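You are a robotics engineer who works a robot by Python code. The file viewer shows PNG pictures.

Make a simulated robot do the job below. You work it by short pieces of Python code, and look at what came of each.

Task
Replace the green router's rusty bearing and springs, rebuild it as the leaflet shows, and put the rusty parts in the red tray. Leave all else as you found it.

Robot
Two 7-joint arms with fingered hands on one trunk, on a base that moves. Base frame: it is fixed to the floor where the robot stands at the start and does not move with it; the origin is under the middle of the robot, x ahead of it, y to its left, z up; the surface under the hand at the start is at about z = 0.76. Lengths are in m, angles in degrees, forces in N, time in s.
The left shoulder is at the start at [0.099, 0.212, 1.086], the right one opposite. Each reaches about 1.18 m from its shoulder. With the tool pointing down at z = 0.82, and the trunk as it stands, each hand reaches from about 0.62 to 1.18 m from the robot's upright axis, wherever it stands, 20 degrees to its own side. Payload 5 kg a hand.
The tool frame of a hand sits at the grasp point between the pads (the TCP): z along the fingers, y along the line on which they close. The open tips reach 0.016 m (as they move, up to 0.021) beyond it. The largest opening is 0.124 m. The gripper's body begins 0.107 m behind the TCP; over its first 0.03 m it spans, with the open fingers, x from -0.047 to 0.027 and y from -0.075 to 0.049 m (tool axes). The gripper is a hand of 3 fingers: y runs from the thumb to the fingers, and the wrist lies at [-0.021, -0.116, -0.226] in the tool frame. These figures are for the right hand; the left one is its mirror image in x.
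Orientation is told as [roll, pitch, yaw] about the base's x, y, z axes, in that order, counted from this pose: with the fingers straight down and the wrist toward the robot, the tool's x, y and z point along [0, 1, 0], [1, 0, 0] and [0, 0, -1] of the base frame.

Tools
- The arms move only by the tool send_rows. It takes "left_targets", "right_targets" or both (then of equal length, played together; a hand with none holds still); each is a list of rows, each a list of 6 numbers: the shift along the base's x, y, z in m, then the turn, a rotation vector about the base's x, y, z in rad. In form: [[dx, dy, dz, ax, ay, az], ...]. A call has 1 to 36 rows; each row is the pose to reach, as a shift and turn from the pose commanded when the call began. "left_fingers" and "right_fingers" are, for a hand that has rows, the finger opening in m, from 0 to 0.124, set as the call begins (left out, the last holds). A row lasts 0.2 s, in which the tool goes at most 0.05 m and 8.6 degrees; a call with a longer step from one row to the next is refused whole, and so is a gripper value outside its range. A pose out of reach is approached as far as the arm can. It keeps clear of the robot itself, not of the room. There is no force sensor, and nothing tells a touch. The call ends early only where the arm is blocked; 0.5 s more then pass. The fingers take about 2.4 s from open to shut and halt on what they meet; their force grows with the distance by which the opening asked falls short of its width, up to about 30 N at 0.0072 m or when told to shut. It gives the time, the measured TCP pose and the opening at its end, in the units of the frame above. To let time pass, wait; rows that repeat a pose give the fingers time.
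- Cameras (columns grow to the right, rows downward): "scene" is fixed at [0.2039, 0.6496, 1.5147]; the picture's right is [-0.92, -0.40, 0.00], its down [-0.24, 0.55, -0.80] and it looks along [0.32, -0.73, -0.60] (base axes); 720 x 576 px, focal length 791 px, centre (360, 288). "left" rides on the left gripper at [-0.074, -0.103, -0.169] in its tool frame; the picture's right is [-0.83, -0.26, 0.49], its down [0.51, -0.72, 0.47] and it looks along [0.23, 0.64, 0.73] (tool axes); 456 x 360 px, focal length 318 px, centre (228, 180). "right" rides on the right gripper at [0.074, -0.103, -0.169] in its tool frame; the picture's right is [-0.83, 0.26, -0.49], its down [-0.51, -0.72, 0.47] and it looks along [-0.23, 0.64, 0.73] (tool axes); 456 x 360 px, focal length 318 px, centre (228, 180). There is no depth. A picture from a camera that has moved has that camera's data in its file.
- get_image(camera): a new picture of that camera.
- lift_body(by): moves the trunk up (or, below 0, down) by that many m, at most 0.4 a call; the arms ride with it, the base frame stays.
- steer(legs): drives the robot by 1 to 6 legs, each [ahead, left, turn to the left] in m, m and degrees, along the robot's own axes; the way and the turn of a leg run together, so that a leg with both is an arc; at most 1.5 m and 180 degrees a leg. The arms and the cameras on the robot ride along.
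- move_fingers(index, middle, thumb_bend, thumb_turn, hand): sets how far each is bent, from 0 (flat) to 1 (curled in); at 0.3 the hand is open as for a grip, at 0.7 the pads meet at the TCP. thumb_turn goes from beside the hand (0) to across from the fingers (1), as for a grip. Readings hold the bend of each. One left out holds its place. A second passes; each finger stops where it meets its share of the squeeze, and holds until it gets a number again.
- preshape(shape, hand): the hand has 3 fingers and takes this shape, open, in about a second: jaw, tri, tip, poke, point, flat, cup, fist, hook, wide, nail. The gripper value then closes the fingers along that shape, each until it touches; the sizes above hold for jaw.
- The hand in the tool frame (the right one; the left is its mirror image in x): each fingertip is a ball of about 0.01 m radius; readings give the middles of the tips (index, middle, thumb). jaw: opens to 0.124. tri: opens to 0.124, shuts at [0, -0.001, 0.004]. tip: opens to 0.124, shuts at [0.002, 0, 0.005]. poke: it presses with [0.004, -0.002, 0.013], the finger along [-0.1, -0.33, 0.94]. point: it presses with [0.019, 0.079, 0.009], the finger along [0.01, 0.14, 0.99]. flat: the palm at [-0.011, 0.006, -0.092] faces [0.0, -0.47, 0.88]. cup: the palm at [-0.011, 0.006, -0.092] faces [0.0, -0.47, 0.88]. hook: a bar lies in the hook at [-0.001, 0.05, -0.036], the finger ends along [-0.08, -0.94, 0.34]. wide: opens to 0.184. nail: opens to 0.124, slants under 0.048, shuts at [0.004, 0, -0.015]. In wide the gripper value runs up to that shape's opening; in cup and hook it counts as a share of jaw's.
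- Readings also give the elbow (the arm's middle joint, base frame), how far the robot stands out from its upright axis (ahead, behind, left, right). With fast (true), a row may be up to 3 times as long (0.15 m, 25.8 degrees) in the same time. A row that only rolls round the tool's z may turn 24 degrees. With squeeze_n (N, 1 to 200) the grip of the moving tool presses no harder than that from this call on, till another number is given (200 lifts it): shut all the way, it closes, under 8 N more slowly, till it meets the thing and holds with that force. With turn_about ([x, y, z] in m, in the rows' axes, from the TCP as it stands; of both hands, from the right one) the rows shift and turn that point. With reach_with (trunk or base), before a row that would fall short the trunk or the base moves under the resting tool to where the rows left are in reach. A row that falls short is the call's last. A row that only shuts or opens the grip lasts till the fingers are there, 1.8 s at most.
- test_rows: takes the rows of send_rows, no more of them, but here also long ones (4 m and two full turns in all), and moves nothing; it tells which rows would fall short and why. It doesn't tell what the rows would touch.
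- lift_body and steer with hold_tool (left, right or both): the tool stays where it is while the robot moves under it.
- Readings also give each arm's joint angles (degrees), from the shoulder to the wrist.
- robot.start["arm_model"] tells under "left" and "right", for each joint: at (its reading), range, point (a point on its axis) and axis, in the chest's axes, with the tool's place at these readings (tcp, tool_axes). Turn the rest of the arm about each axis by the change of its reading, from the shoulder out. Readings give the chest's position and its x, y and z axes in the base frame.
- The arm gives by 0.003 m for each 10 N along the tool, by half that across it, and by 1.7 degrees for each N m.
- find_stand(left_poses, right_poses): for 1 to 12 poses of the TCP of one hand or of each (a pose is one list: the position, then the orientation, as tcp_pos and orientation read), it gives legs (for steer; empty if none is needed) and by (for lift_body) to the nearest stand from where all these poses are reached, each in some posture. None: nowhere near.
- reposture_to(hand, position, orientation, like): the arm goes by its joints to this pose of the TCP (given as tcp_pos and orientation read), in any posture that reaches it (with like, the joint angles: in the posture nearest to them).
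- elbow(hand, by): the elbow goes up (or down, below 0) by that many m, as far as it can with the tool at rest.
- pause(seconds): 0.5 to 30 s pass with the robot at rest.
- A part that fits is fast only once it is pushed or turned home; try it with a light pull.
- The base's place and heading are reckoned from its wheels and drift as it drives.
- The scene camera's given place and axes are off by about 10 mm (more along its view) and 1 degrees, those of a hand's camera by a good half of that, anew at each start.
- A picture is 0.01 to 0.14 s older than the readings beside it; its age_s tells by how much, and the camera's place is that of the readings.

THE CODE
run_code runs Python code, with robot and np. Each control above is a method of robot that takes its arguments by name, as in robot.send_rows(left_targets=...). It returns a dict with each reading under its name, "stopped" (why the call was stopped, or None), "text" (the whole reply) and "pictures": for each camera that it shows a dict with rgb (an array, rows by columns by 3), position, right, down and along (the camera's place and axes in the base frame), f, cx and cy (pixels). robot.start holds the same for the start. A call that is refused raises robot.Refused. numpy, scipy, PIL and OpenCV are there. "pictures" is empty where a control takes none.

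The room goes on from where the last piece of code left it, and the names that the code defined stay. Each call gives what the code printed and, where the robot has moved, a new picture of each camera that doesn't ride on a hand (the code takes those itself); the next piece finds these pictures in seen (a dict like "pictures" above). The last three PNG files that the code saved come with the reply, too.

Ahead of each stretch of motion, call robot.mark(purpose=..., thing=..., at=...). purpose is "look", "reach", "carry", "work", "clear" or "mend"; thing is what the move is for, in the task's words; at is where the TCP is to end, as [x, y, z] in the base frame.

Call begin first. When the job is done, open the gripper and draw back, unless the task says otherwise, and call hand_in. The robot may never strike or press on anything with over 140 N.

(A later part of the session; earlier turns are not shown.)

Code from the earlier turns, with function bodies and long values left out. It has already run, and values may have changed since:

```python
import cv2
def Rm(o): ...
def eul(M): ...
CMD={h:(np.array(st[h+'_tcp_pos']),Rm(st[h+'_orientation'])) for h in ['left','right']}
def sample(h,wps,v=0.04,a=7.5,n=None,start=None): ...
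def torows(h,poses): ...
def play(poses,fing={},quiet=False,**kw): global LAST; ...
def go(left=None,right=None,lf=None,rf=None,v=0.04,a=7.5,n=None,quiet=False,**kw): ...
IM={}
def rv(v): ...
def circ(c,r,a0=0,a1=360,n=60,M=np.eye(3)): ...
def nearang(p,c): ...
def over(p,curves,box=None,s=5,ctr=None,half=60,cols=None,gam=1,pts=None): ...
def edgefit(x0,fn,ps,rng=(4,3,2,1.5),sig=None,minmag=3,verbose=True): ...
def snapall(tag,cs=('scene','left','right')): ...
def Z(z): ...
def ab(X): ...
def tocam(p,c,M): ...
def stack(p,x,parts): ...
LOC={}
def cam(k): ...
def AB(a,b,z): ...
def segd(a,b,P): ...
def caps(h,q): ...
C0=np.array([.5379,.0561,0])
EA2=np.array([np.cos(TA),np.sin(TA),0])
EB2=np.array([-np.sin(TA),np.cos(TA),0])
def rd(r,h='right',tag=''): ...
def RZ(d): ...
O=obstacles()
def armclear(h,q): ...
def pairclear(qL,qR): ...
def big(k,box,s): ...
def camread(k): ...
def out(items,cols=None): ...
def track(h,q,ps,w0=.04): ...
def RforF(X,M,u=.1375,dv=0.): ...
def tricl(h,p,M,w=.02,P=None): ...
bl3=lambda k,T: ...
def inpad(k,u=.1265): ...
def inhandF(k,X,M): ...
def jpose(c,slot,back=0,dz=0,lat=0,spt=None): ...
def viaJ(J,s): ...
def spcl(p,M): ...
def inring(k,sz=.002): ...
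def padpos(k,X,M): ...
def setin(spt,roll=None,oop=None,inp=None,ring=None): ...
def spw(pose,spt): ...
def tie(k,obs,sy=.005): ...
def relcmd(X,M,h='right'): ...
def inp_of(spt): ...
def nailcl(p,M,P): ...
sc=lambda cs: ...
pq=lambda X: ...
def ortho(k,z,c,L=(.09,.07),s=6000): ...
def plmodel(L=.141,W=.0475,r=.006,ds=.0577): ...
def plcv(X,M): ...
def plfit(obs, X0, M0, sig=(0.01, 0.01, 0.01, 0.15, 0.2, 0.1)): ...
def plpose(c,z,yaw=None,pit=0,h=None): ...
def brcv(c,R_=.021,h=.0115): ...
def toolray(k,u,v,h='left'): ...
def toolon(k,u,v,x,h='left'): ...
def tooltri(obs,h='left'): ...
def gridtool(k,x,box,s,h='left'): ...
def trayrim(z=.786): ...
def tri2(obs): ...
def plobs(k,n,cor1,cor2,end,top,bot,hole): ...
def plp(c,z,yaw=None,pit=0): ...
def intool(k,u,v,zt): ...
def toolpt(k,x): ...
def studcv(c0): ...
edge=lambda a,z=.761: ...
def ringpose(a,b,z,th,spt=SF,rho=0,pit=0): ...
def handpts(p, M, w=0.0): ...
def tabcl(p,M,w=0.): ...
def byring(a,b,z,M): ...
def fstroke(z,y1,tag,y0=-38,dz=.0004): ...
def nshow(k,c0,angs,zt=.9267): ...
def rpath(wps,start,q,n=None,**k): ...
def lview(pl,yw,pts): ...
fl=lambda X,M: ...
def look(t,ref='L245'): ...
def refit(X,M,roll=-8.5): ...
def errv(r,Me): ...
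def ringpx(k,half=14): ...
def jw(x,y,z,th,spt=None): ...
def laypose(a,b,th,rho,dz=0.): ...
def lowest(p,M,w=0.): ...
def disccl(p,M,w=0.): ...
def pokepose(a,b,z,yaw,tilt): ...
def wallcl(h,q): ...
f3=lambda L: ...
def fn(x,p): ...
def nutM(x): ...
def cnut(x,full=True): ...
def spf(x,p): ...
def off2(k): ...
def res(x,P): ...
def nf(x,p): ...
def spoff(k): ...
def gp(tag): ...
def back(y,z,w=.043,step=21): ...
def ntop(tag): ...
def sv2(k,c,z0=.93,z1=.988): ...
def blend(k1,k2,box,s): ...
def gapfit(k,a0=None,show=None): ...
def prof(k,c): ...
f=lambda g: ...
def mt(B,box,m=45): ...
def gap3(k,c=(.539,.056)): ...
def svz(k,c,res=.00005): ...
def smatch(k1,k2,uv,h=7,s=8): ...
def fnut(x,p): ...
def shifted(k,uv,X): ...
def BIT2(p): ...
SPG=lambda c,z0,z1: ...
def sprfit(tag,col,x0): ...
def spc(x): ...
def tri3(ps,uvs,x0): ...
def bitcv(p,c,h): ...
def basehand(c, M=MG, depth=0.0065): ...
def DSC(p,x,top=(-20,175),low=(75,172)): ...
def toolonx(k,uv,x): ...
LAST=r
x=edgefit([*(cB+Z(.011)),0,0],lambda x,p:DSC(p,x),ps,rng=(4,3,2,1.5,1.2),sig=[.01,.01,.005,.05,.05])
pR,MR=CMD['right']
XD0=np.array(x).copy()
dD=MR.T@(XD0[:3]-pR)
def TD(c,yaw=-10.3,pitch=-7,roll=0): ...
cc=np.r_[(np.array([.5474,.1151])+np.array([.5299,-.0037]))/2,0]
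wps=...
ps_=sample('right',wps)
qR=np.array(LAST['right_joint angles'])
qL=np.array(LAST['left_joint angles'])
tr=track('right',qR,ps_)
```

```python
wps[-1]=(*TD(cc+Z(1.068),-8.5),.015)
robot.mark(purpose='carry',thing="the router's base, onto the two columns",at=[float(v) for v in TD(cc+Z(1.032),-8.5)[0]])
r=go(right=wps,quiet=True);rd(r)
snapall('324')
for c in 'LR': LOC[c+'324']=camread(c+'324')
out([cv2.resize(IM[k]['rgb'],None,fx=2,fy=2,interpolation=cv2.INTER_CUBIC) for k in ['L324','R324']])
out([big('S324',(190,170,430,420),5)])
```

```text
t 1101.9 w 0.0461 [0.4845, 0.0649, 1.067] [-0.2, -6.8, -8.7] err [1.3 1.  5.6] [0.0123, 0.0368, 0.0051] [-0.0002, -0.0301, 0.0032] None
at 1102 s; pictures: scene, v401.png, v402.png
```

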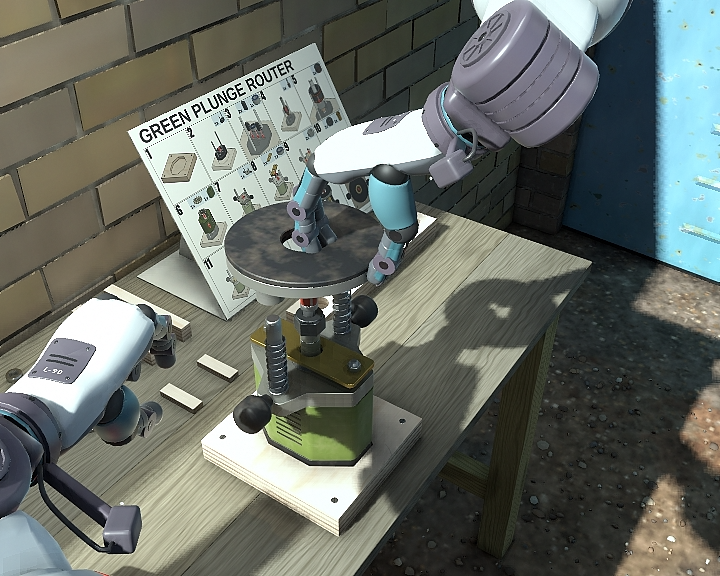

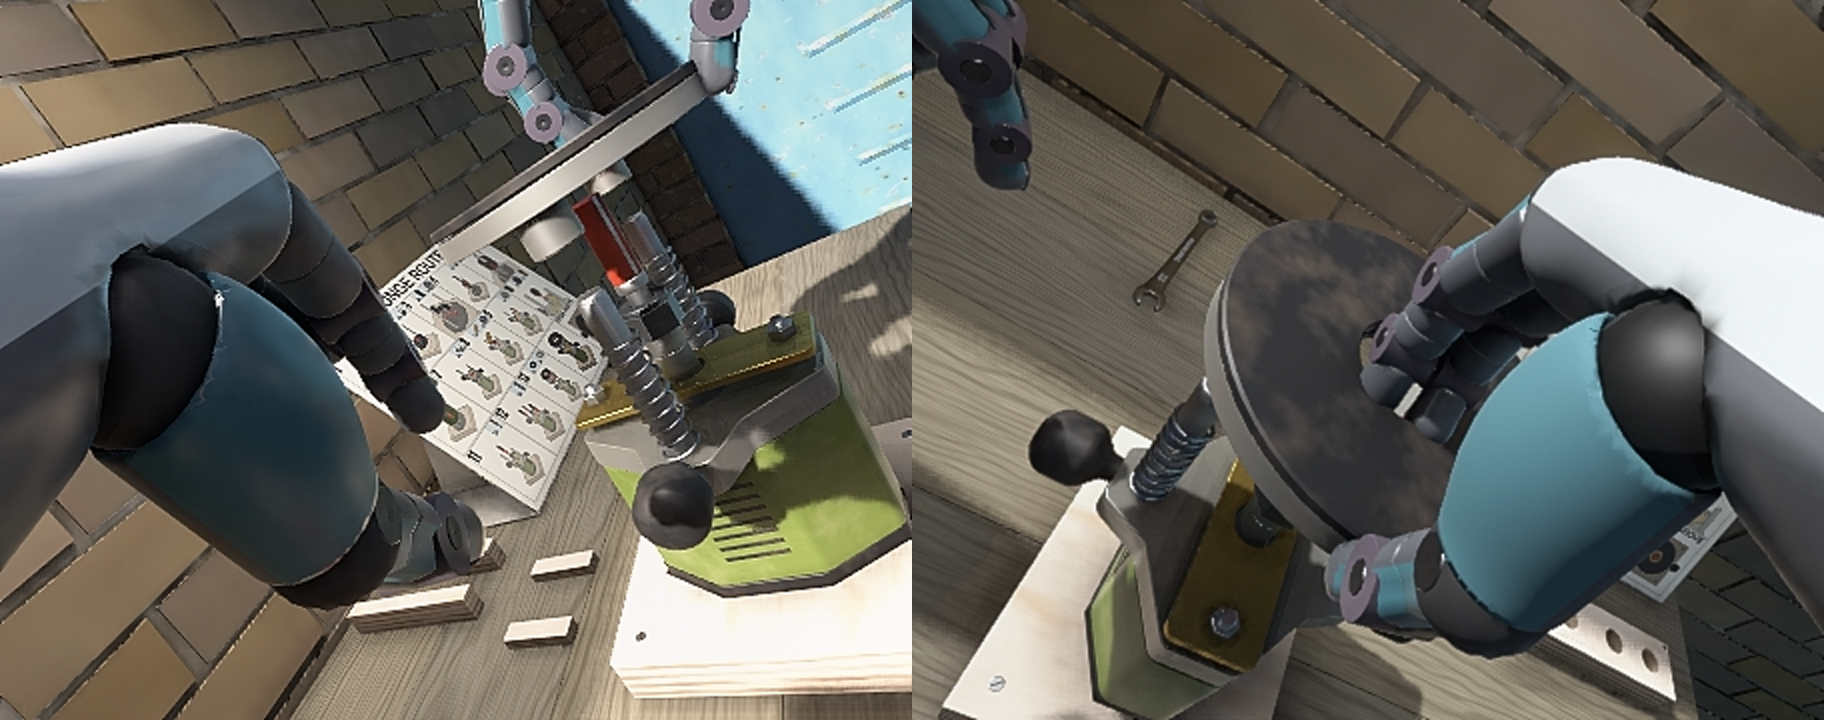

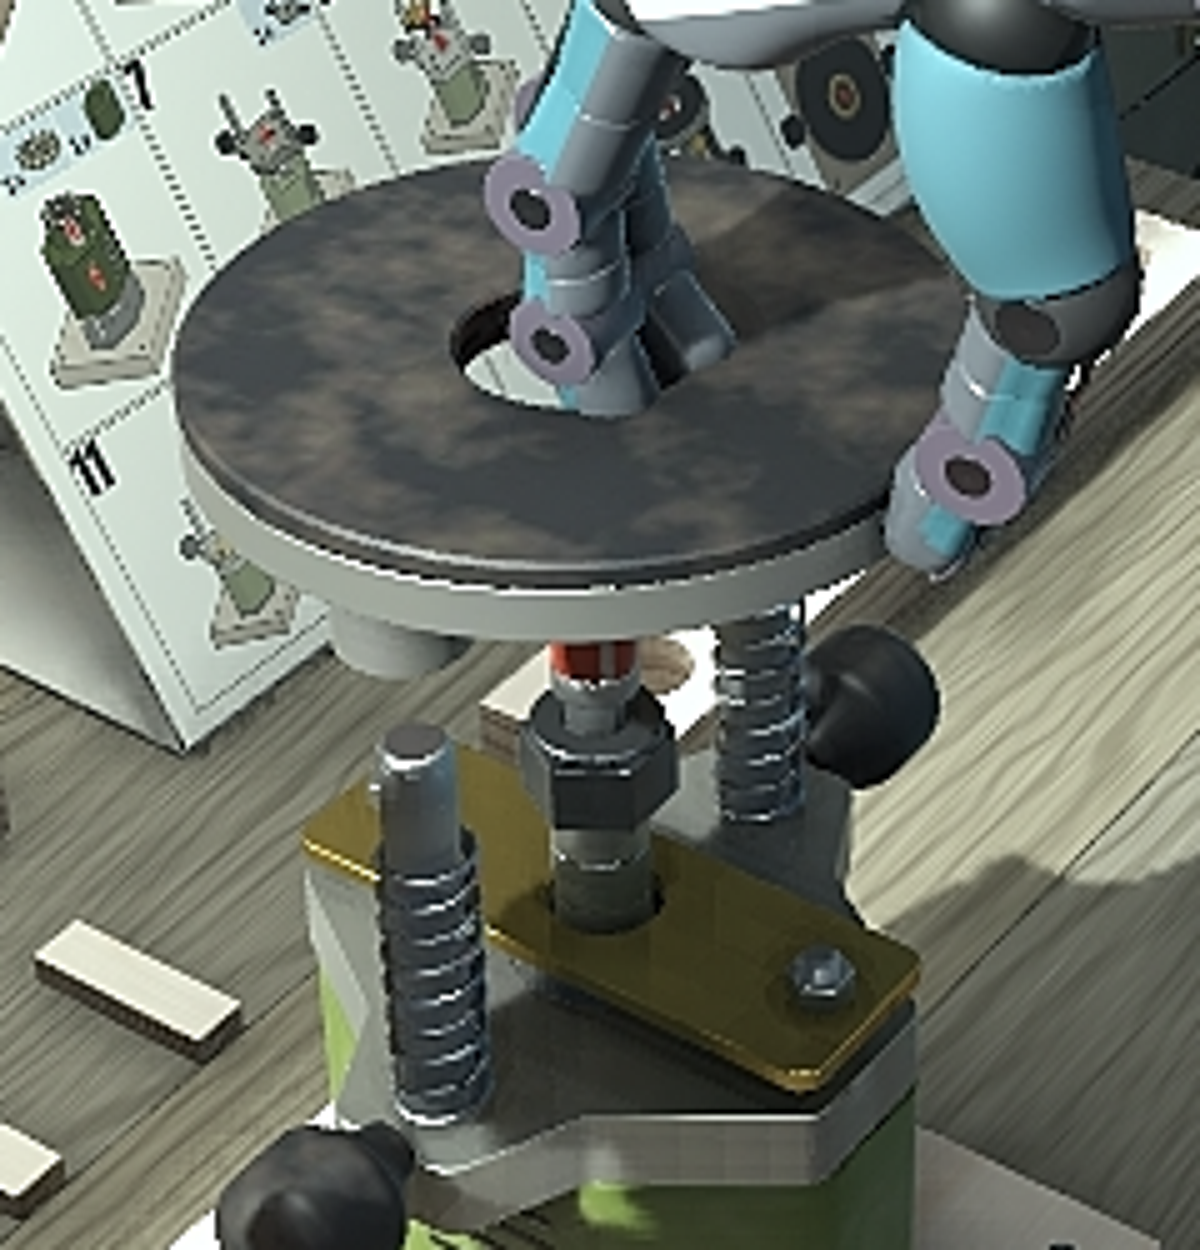

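```python
print(r['right_fingertips'],r['right_bend'])
cL=np.array([.5474,.1151,1.005]);cR=np.array([.5299,-.0037,1.005])
def BASE(p,x,parts='db',sp=.06,rb=.014):
    M=rv([x[3],x[4],0])@RZ(np.degrees(x[5]));c=np.array(x[:3]);a=nearang(tocam(p,c,M),[0,0]);o=[]
    if 'd' in parts:
        if p['cam']=='right': o+=[circ(c,.0795,-10,60,40,M),circ(c-M[:,2]*.0165,.0805,100,160,30,M),circ(c-M[:,2]*.0045,.0805,100,160,30,M)]
        elif p['cam']=='left': o+=[circ(c-M[:,2]*.0165,.0805,a-75,a+75,60,M),circ(c-M[:,2]*.0045,.0805,a-75,a+75,60,M)]
        else: o+=[circ(c,.0795,a-180,a-95,50,M),circ(c,.0795,a+130,a+165,20,M),circ(c-M[:,2]*.0165,.0805,a-80,a+50,60,M),circ(c-M[:,2]*.0045,.0805,a-70,a+50,60,M)]
    if 'b' in parts and p['cam']!='right':
        for s in ([1,-1] if p['cam']=='left' else [1]):
            b=c+M@[0,s*sp,-.037]
            o+=stack(p,[*b,x[3],x[4]],[('s',rb,.001,.006 if (s<0 or p['cam']=='scene') else .01),('n',rb,0)])
    return o
def COLS(p):
    return stack(p,cL,[('s',.0078,-.028,-.004),('c',.0058,0)])+stack(p,cR,[('s',.0078,-.028,-.004),('c',.0058,0)])+stack(p,[*C0[:2],1.039],[('s',.009,-.04,0),('c',.009,0)])
pS,pL,pRr=cam('S324'),cam('L324'),cam('R324')
x0=[*(np.array(r['right_tcp_pos'])+Rm(r['right_orientation'])@dD-Z(.004)),0,0,np.radians(-8.5)];print(x0)
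out([over(pS,BASE(pS,x0)+COLS(pS),box=(215,190,405,370),s=5),over(pL,BASE(pL,x0)+COLS(pL),box=(205,15,385,195),s=5),over(pRr,BASE(pRr,x0)+COLS(pRr),box=(90,100,290,300),s=5)],2)
```

```text
[[0.0123, 0.0368, 0.0051], [-0.0113, 0.035, 0.0057], [-0.0002, -0.0301, 0.0032]] [0.52, 0.53, 0.57, 1.0]
[np.float64(0.5398937904120731), np.float64(0.05647771401025789), np.float64(1.0694238580913729), 0, 0, np.float64(-0.14835298641951802)]
at 1102 s; pictures: v403.png
```

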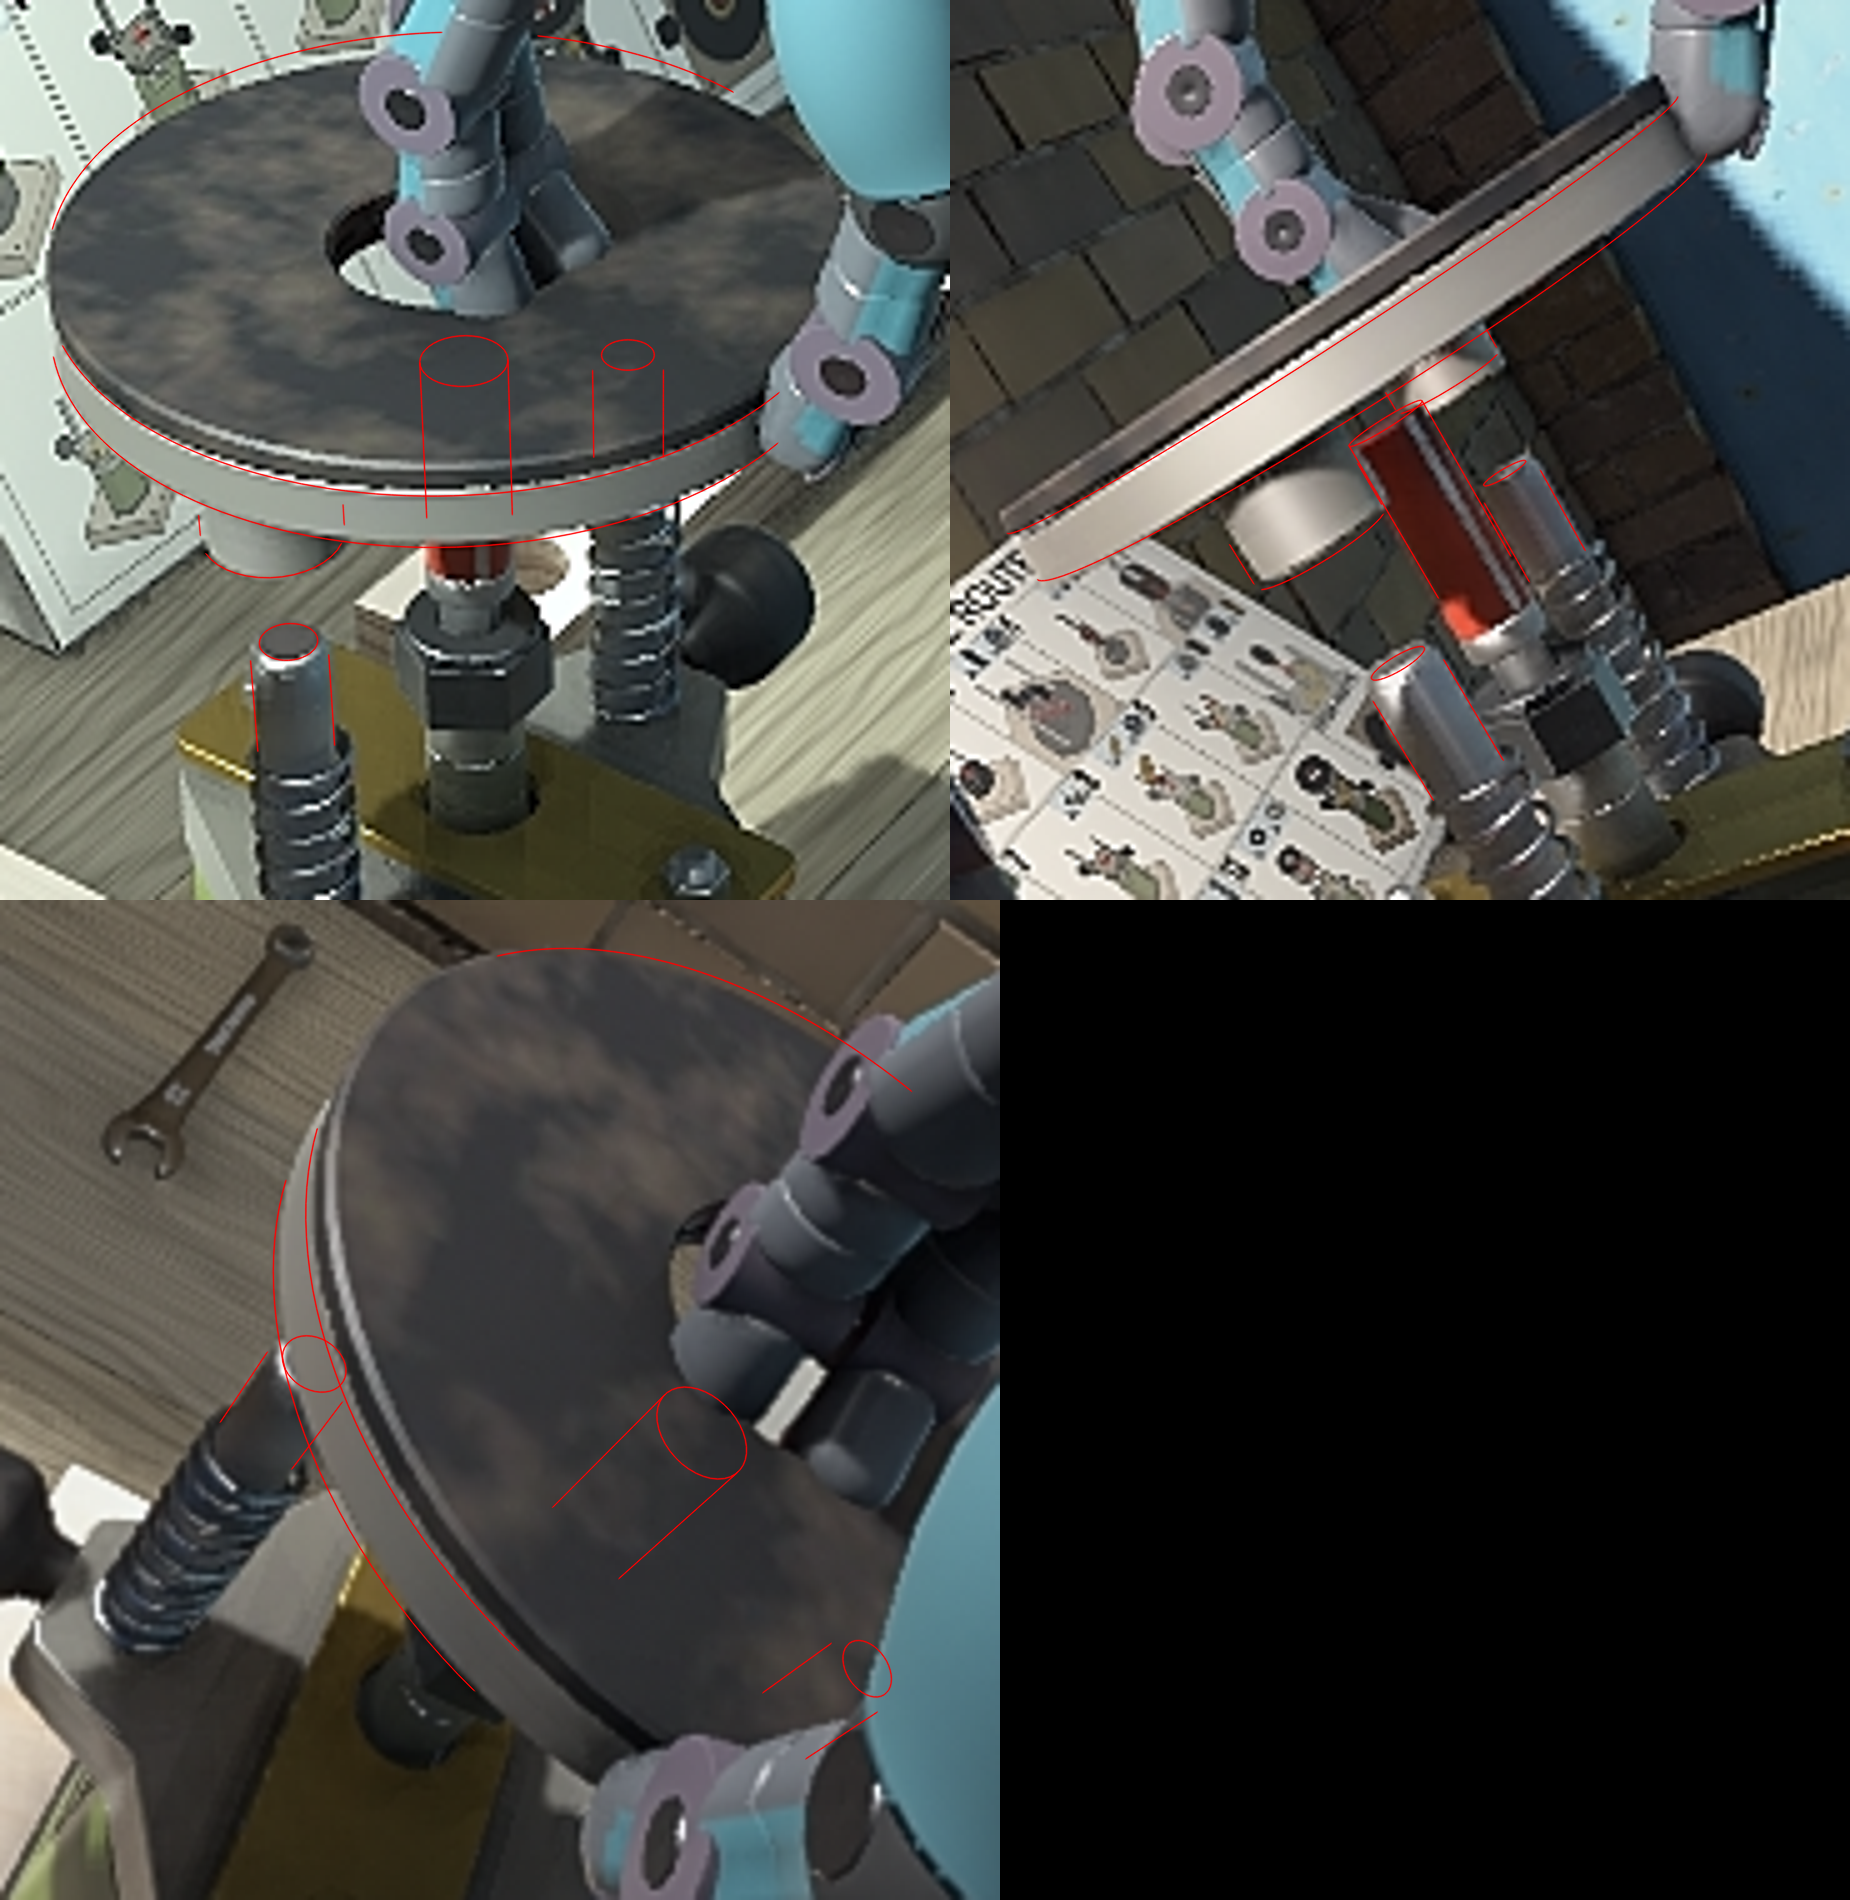

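```python
def colcal(p,which):
    # shift the picture's centre so the model columns lie on the seen ones
    def fn(x,q):
        q2=dict(q);o=[]
        for w in which:
            if w=='L': o+=stack(q,cL+x[0]*q['right']+x[1]*q['down'],[('s',.0078,-.024,-.004)]+([('c',.0058,0)] if q['cam']=='scene' else [('f',.0058,0)] if q['cam']=='left' else []))
            if w=='R': o+=stack(q,cR+x[0]*q['right']+x[1]*q['down'],[('s',.0078,-.024,-.004),('f',.0058,0)])
        return o
    xx=edgefit([0,0],fn,[p],rng=(2,1.5,1.2),sig=[.002,.002])
    q=dict(p);q['position']=p['position']-xx[0]*p['right']-xx[1]*p['down'];return q
qS,qL_=colcal(pS,'L'),colcal(pL,'LR')
x1=np.array(x0);x1[2]-=.001;x1[3]=.04
xb=edgefit(x1,lambda x,p:BASE(p,x),[qS,qL_],rng=(3,2,1.5,1.2,1))
def rep(x):
    M=rv([x[3],x[4],0])@RZ(np.degrees(x[5]));c=np.array(x[:3])
    print('centre',c.round(4),'tilt a,b',np.degrees([np.r_[x[3:5],0]@EA2,np.r_[x[3:5],0]@EB2]).round(2),'yaw',np.degrees(x[5]).round(2))
    for s,cl in((1,cL),(-1,cR)):
        b=c+M@[0,s*.06,-.037];d=b-cl;print(' bush-col a,b,z mm',(np.array([d@EA2,d@EB2,d[2]])*1e3).round(1))
rep(xb);print(EA2,np.linalg.norm(cL-cR))
out([over(qS,BASE(qS,xb)+COLS(qS),box=(215,190,405,370),s=5),over(qL_,BASE(qL_,xb)+COLS(qL_),box=(205,15,385,195),s=5),over(qL_,BASE(qL_,xb,'b')+COLS(qL_),box=(250,70,345,170),s=10),over(qL_,[],box=(250,70,345,170),s=10)],2)
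```

```text
fit [ 0.0003 -0.0002] [(76, np.float64(0.29))]
fit [-0.0003 -0.0011] [(99, np.float64(0.29))]
fit [ 0.54    0.056   1.0673  0.0307  0.0194 -0.1346] [(206, np.float64(0.21)), (199, np.float64(0.21))]
centre [0.54   0.056  1.0673] tilt a,b [1.57 1.36] yaw -7.71
 bush-col a,b,z mm [-0.3  1.4 27. ]
 bush-col a,b,z mm [ 1.1  1.5 23.7]
[ 0.989  -0.1478  0.    ] 0.12008201364067808
at 1102 s; pictures: v404.png
```

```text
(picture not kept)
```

```python
print([k for k in IM if k[1:] in('0','1','2','3','4','5','12')])
def BASE2(p,x,parts='db'):
    # x[6]: top radius, x[7]: lower radius, x[8]: thickness, x[9]: step
    M=rv([x[3],x[4],0])@RZ(np.degrees(x[5]));c=np.array(x[:3]);a=nearang(tocam(p,c,M),[0,0]);o=[]
    if p['cam']=='left': o+=[circ(c-M[:,2]*x[8],x[7],a-75,a+75,60,M),circ(c-M[:,2]*x[9],x[7],a-75,a+75,60,M)]
    elif p['cam']=='right': o+=[circ(c,x[6],-10,60,40,M),circ(c-M[:,2]*x[8],x[7],100,160,30,M),circ(c-M[:,2]*x[9],x[7],100,160,30,M)]
    else: o+=[circ(c,x[6],a-180,a-95,50,M),circ(c,x[6],a+130,a+165,20,M),circ(c-M[:,2]*x[8],x[7],a-80,a+50,60,M),circ(c-M[:,2]*x[9],x[7],a-70,a+50,60,M)]
    if 'b' in parts: o+=BASE(p,x,'b')
    return o
p3=dict(cam('S3'));p3['position']=qS['position']+(p3['position']-pS['position'])
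xs=edgefit([*cc[:2],1.0145,0,0,-.148,.0795,.0805,.0165,.0045],lambda x,p:BASE2(p,x,'d'),[p3],rng=(3,2,1.5,1.2,1),sig=[.001,.001,.003,1e-4,1e-4,1e-4,.003,.003,.003,.003])
out([over(p3,BASE2(p3,xs),box=(215,220,405,400),s=6),over(p3,[],box=(215,220,405,400),s=6)],2)
xb2=edgefit([*xb,*xs[6:]],lambda x,p:BASE2(p,x),[qS,qL_],rng=(2,1.5,1.2,1),sig=[1,1,1,1,1,1,1e-4,1e-4,1e-4,1e-4]);rep(xb2)
xb3=edgefit([*xb,*xs[6:]],lambda x,p:BASE2(p,x),[qS,qL_],rng=(2,1.5,1.2,1),sig=[1,1,1,1,1,1,1e-2,1e-2,1e-2,1e-2]);rep(xb3)
out([over(qS,BASE2(qS,xb3),box=(215,190,405,370),s=5),over(qL_,BASE2(qL_,xb3),box=(205,15,385,195),s=5)],2)
```

```text
['L1', 'R1', 'L2', 'R2', 'L0', 'R0', 'S3', 'R3', 'S0', 'S4', 'L4', 'R4', 'S5', 'L5', 'R5', 'S12', 'L12', 'R12']
fit [ 0.5386  0.0558  1.0135 -0.      0.     -0.148   0.0806  0.0807  0.0169  0.0046] [(179, np.float64(0.19))]
fit [ 0.5401  0.0555  1.0673  0.0427  0.0278 -0.1358  0.0806  0.0807  0.0175  0.0056] [(206, np.float64(0.2)), (211, np.float64(0.19))]
centre [0.5401 0.0555 1.0673] tilt a,b [2.19 1.94] yaw -7.78
 bush-col a,b,z mm [-0.4  1.4 27.6]
 bush-col a,b,z mm [ 0.8  1.6 23. ]
fit [ 0.5401  0.0557  1.0673  0.0434  0.0282 -0.1355  0.0806  0.0805  0.0176  0.0058] [(204, np.float64(0.21)), (209, np.float64(0.18))]
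centre [0.5401 0.0557 1.0673] tilt a,b [2.22 1.97] yaw -7.76
 bush-col a,b,z mm [-0.5  1.5 27.7]
 bush-col a,b,z mm [ 0.7  1.7 23. ]
at 1102 s; pictures: v405.png, v406.png
```

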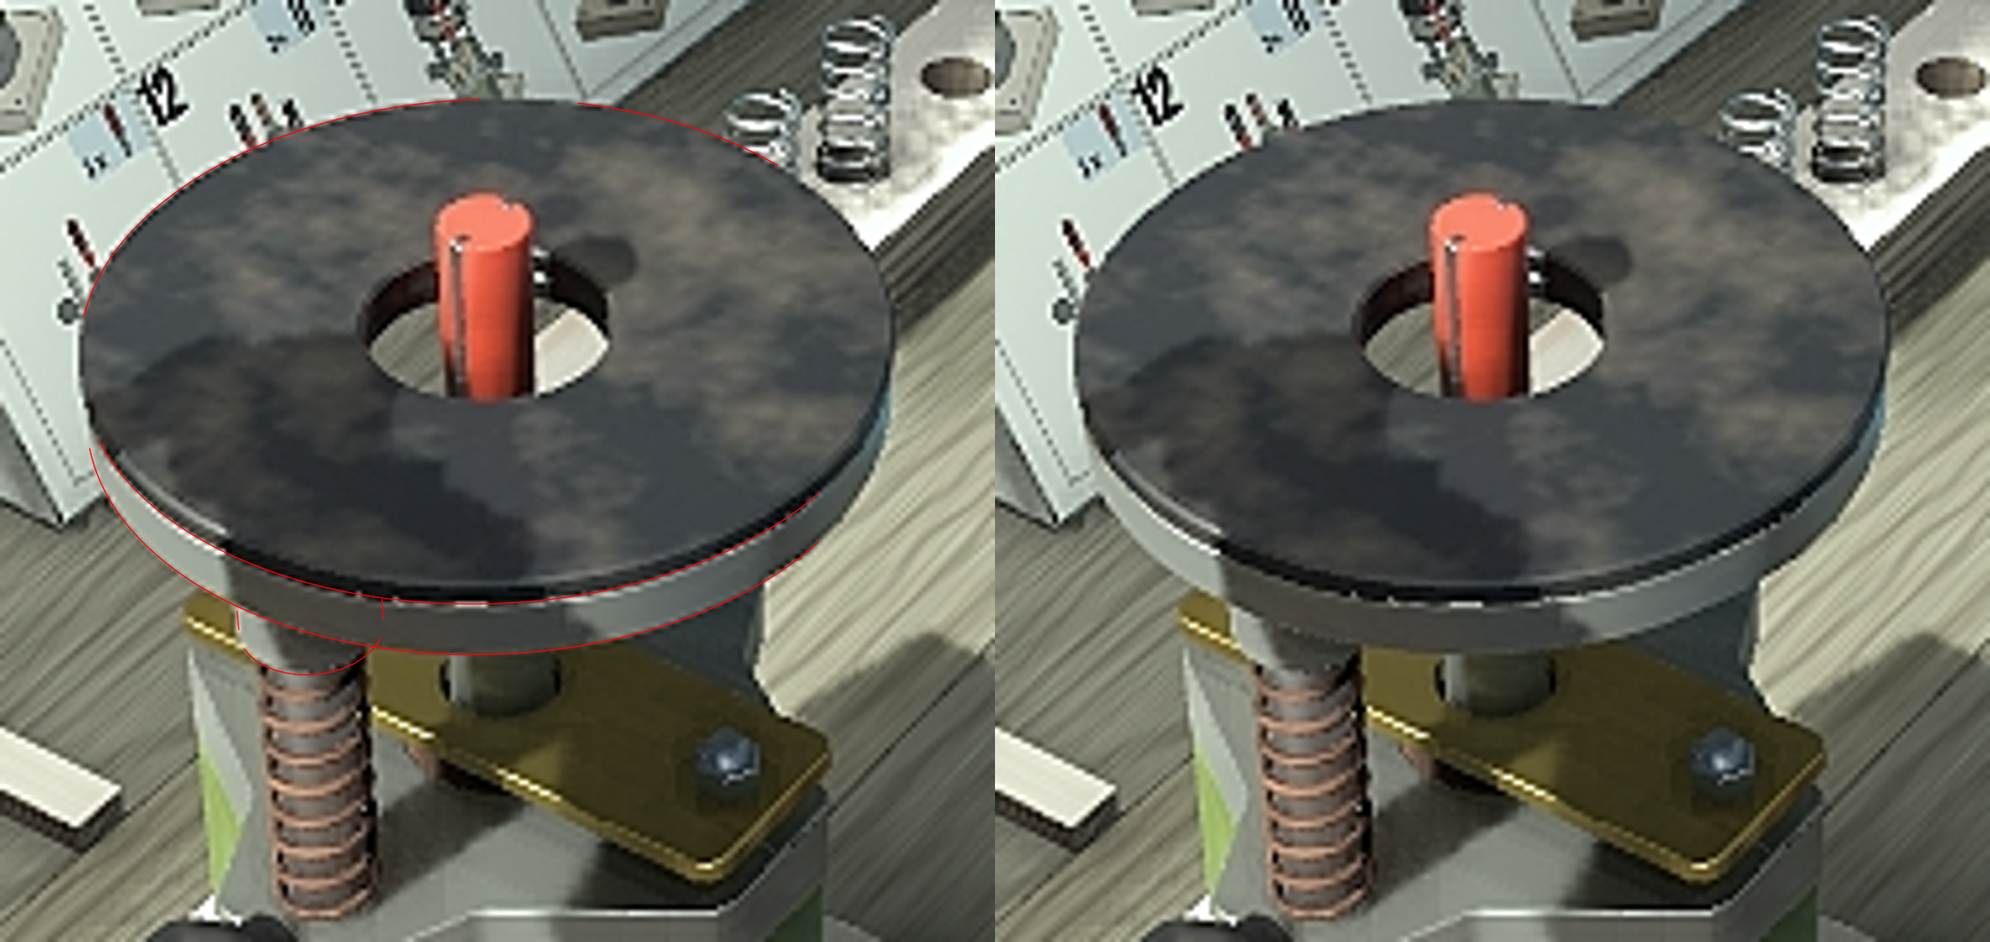

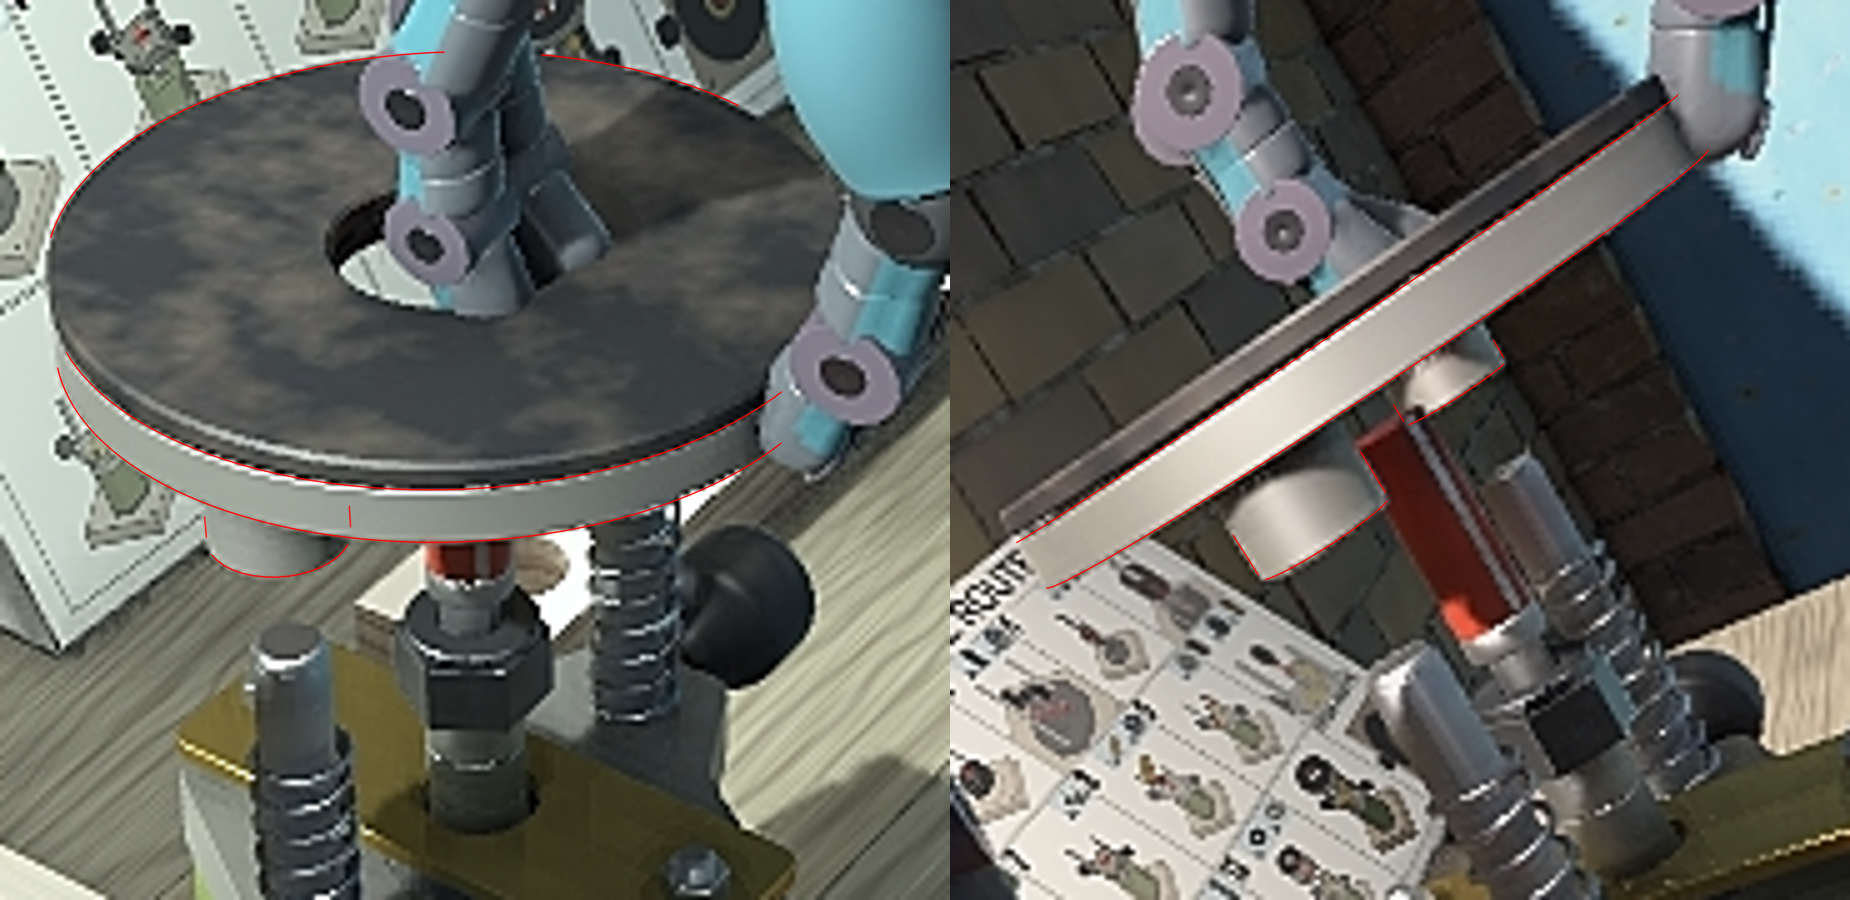

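```python
YC=np.degrees(np.arctan2(*(cL-cR)[:2]*[-1,1]));print(YC)
def aimbase(xb,ztop,start=None):
    p,M=start or CMD['right']
    Mb=rv([xb[3],xb[4],0])@RZ(np.degrees(xb[5]));Q=RZ(YC)@Mb.T
    return (np.r_[cc[:2],ztop]+Q@(p-np.array(xb[:3])),Q@M)
t1=aimbase(xb2,1.060);t2=aimbase(xb2,1.046);print(t2[0],eul(t2[1]))
r=go(right=[(*t1,.008),(*t2,.008)],quiet=True);rd(r);print(r['right_fingertips'])
snapall('325')
for c in 'LR': LOC[c+'325']=camread(c+'325')
def same(q,k):
    q=dict(q);q['rgb']=IM[k]['rgb'];return q
qS2,qL2=same(qS,'S325'),same(qL_,'L325')
xb4=edgefit([*cc[:2],1.045,0,0,np.radians(YC),*xb2[6:]],lambda x,p:BASE2(p,x),[qS2,qL2],rng=(3,2,1.5,1.2,1),sig=[1,1,1,1,1,1,1e-4,1e-4,1e-4,1e-4]);rep(xb4)
out([over(qS2,BASE2(qS2,xb4)+COLS(qS2),box=(215,200,405,380),s=5),over(qL2,BASE2(qL2,xb4)+COLS(qL2),box=(205,25,385,205),s=5),over(qS2,[],box=(235,270,330,370),s=10),over(qL2,[],box=(250,80,345,180),s=10)],2)
```

```text
-8.379770287744881
[0.4821 0.0644 1.0382] [-2.2117 -8.9301 -8.7902]
 t 1103.2 w 0.0467 [0.4822, 0.0654, 1.0423] [-2.1, -9.0, -8.9] err [0.1 1.  4.1] [0.011, 0.037, 0.005] [-0.0002, -0.0301, 0.0032] None 
[[0.011, 0.037, 0.005], [-0.0129, 0.0354, 0.0054], [-0.0002, -0.0301, 0.0032]]
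fit [ 0.5366  0.0538  1.0441 -0.0012 -0.007  -0.1535  0.0806  0.0806  0.0176  0.0057] [(213, np.float64(0.23)), (158, np.float64(0.2))]
centre [0.5366 0.0538 1.0441] tilt a,b [-0.01 -0.41] yaw -8.79
 bush-col a,b,z mm [-1.  -2.3  2.1]
 bush-col a,b,z mm [-1.9 -2.2  2.1]
at 1103 s; pictures: scene, v407.png
```

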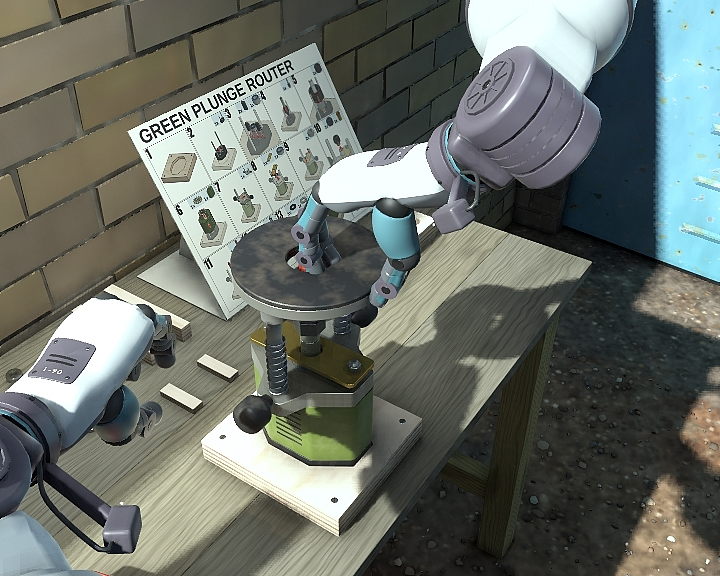

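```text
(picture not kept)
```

```python
pR2=cam('R325')
def fnR(x,q): return stack(q,cL+x[0]*q['right']+x[1]*q['down'],[('s',.0078,-.024,-.008)])
out([over(pR2,BASE2(pR2,xb4)+COLS(pR2)+stack(pR2,[*cL[:2],0],[('s',.0098,.905,.975)]),box=(70,100,290,320),s=7)])
xr=edgefit(xb4,lambda x,p:BASE2(p,x,'d'),[pR2],rng=(3,2,1.5,1.2,1),sig=[1,1,1e-4,1e-4,1e-4,1e-4,1e-5,1e-5,1e-5,1e-5]);rep(xr)
xr0=edgefit(xb2,lambda x,p:BASE2(p,x,'d'),[pRr],rng=(3,2,1.5,1.2,1),sig=[1,1,1e-4,1e-4,1e-4,1e-4,1e-5,1e-5,1e-5,1e-5]);rep(xr0)
print(pR2['position'],qL2['position'])
```

```text
fit [ 0.5368  0.0545  1.0458 -0.0012 -0.007  -0.1535  0.0806  0.0806  0.0176  0.0057] [(97, np.float64(0.21))]
centre [0.5368 0.0545 1.0458] tilt a,b [-0.01 -0.41] yaw -8.79
 bush-col a,b,z mm [-1.  -1.5  3.8]
 bush-col a,b,z mm [-1.9 -1.4  3.8]
fit [ 0.5389  0.0555  1.069   0.0427  0.0278 -0.1358  0.0806  0.0807  0.0175  0.0056] [(96, np.float64(0.21))]
centre [0.5389 0.0555 1.069 ] tilt a,b [2.19 1.94] yaw -7.78
 bush-col a,b,z mm [-1.5  1.2 29.3]
 bush-col a,b,z mm [-0.4  1.4 24.7]
[0.3638 0.1706 1.1898] [0.4699 0.4139 1.0837]
at 1103 s; pictures: v408.png
```

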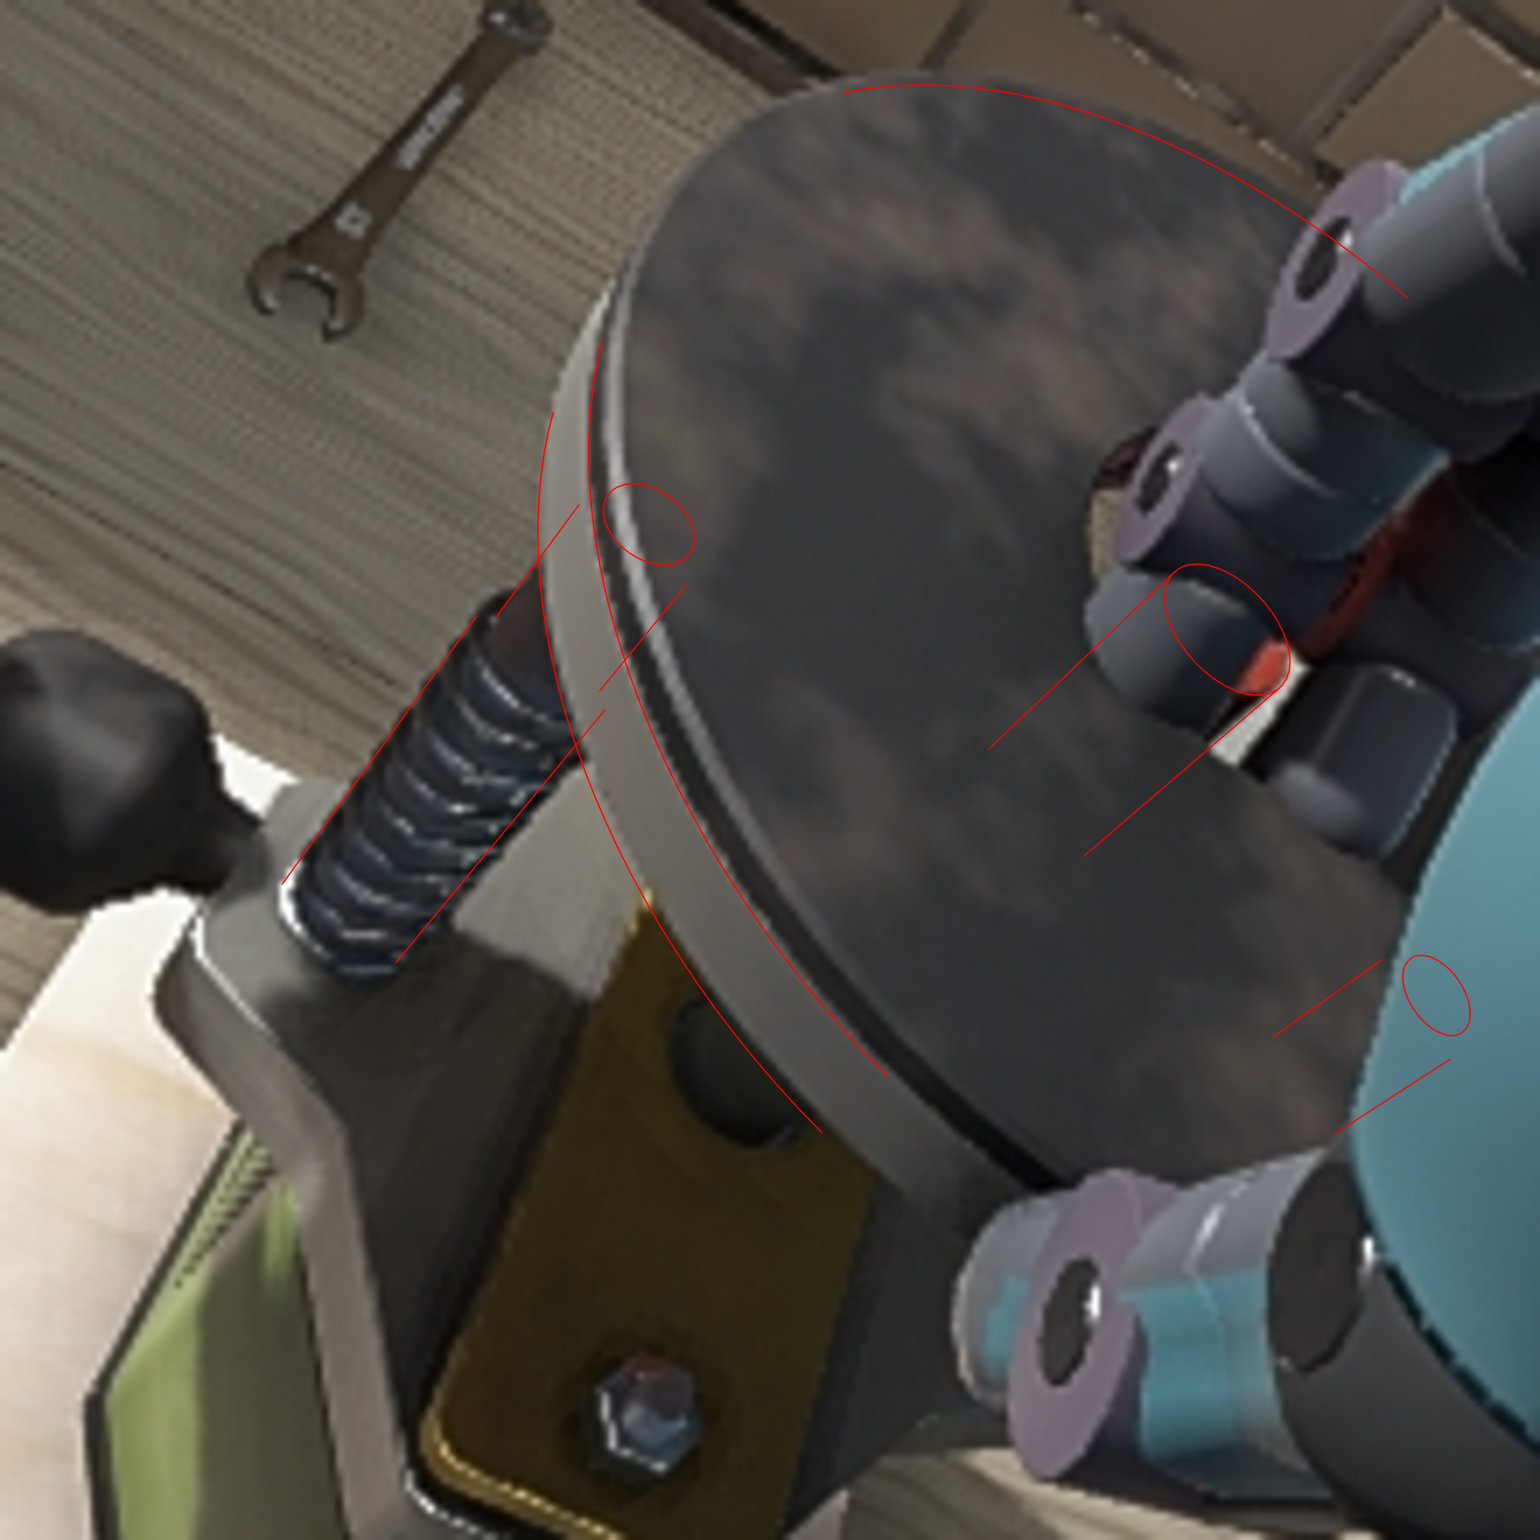

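```python
xm=xb4.copy();xm[:3]=(xb4[:3]+xr[:3])/2;xm[2]=1.0445
t1=aimbase(xm,1.0440);t2=aimbase(xm,1.034)
r=go(right=[(*t1,.0025),(*t2,.004)],quiet=True);rd(r);print(r['right_fingertips'])
def look(tag,z):
    global qS2,qL2
    snapall(tag)
    for c in 'LR': LOC[c+tag]=camread(c+tag)
    qS2,qL2=same(qS,'S'+tag),same(qL_,'L'+tag)
    xx=edgefit([*cc[:2],z,0,0,np.radians(YC),*xb2[6:]],lambda x,p:BASE2(p,x),[qS2,qL2],rng=(4,3,2,1.5,1.2,1),sig=[1,1,1,1,1,1,1e-4,1e-4,1e-4,1e-4]);rep(xx)
    out([over(qS2,BASE2(qS2,xx),box=(215,200,405,380),s=5),over(qL2,BASE2(qL2,xx),box=(205,35,385,215),s=5),over(qS2,[],box=(235,270,330,370),s=10),big('R'+tag,(120,120,310,320),5)],2)
    return xx
xb5=look('326',1.034)
```

```text
t 1104.5 w 0.0466 [0.4833, 0.0663, 1.0334] [-2.1, -8.4, -8.4] err [-0.6  0.8  5.3] [0.011, 0.037, 0.005] [-0.0002, -0.0301, 0.0032] None 
[[0.011, 0.037, 0.005], [-0.0129, 0.0354, 0.0054], [-0.0002, -0.0301, 0.0032]]
fit [ 0.5384  0.0556  1.0351 -0.0036  0.001  -0.147   0.0805  0.0805  0.0175  0.0056] [(215, np.float64(0.29)), (181, np.float64(0.22))]
centre [0.5384 0.0556 1.0351] tilt a,b [-0.21  0.03] yaw -8.42
 bush-col a,b,z mm [-0.2 -0.3 -7.1]
 bush-col a,b,z mm [-0.3 -0.2 -6.7]
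at 1105 s; pictures: scene, v409.png
```

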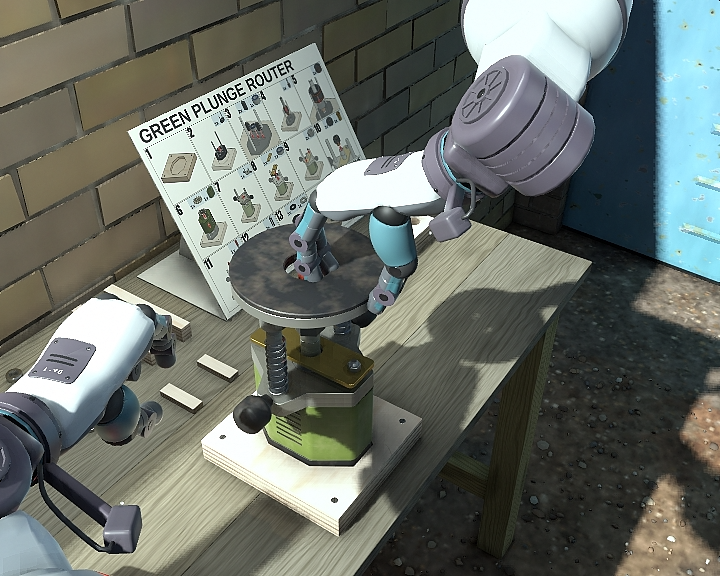

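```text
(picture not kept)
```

```python
p,M=CMD['right']
robot.mark(purpose='clear',thing="the router's base, left to slide down its columns",at=[float(v) for v in p+Z(.012)])
r=play({'right':[(p-EA2*.0005,M),(p-EA2*.001,M),(p-EA2*.001,M),(p-EA2*.001+Z(.004),M),(p-EA2*.0005+Z(.011),M)]},{'right':.055},quiet=True);rd(r);print(r['right_fingertips'])
xb6=look('327',1.016)
```

```text
t 1106.6 w 0.0547 [0.4815, 0.0653, 1.0436] [-2.2, -8.5, -8.5] err [-1.9 -0.3  4.5] [0.0116, 0.0372, 0.0048] [0.0002, -0.0377, 0.0028] None 
[[0.0116, 0.0372, 0.0048], [-0.013, 0.0374, 0.0048], [0.0002, -0.0377, 0.0028]]
fit [ 0.5389  0.0546  1.013   0.0038  0.0044 -0.1553  0.0809  0.0807  0.0175  0.0053] [(209, np.float64(0.21)), (212, np.float64(0.21))]
centre [0.5389 0.0546 1.013 ] tilt a,b [0.18 0.28] yaw -8.9
 bush-col a,b,z mm [  0.7  -1.  -28.8]
 bush-col a,b,z mm [ -0.4  -0.9 -29.2]
at 1107 s; pictures: scene, v410.png
```

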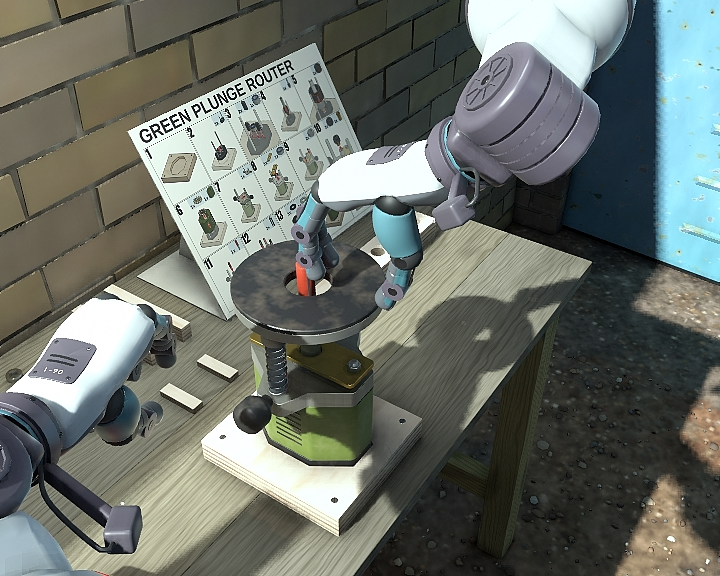

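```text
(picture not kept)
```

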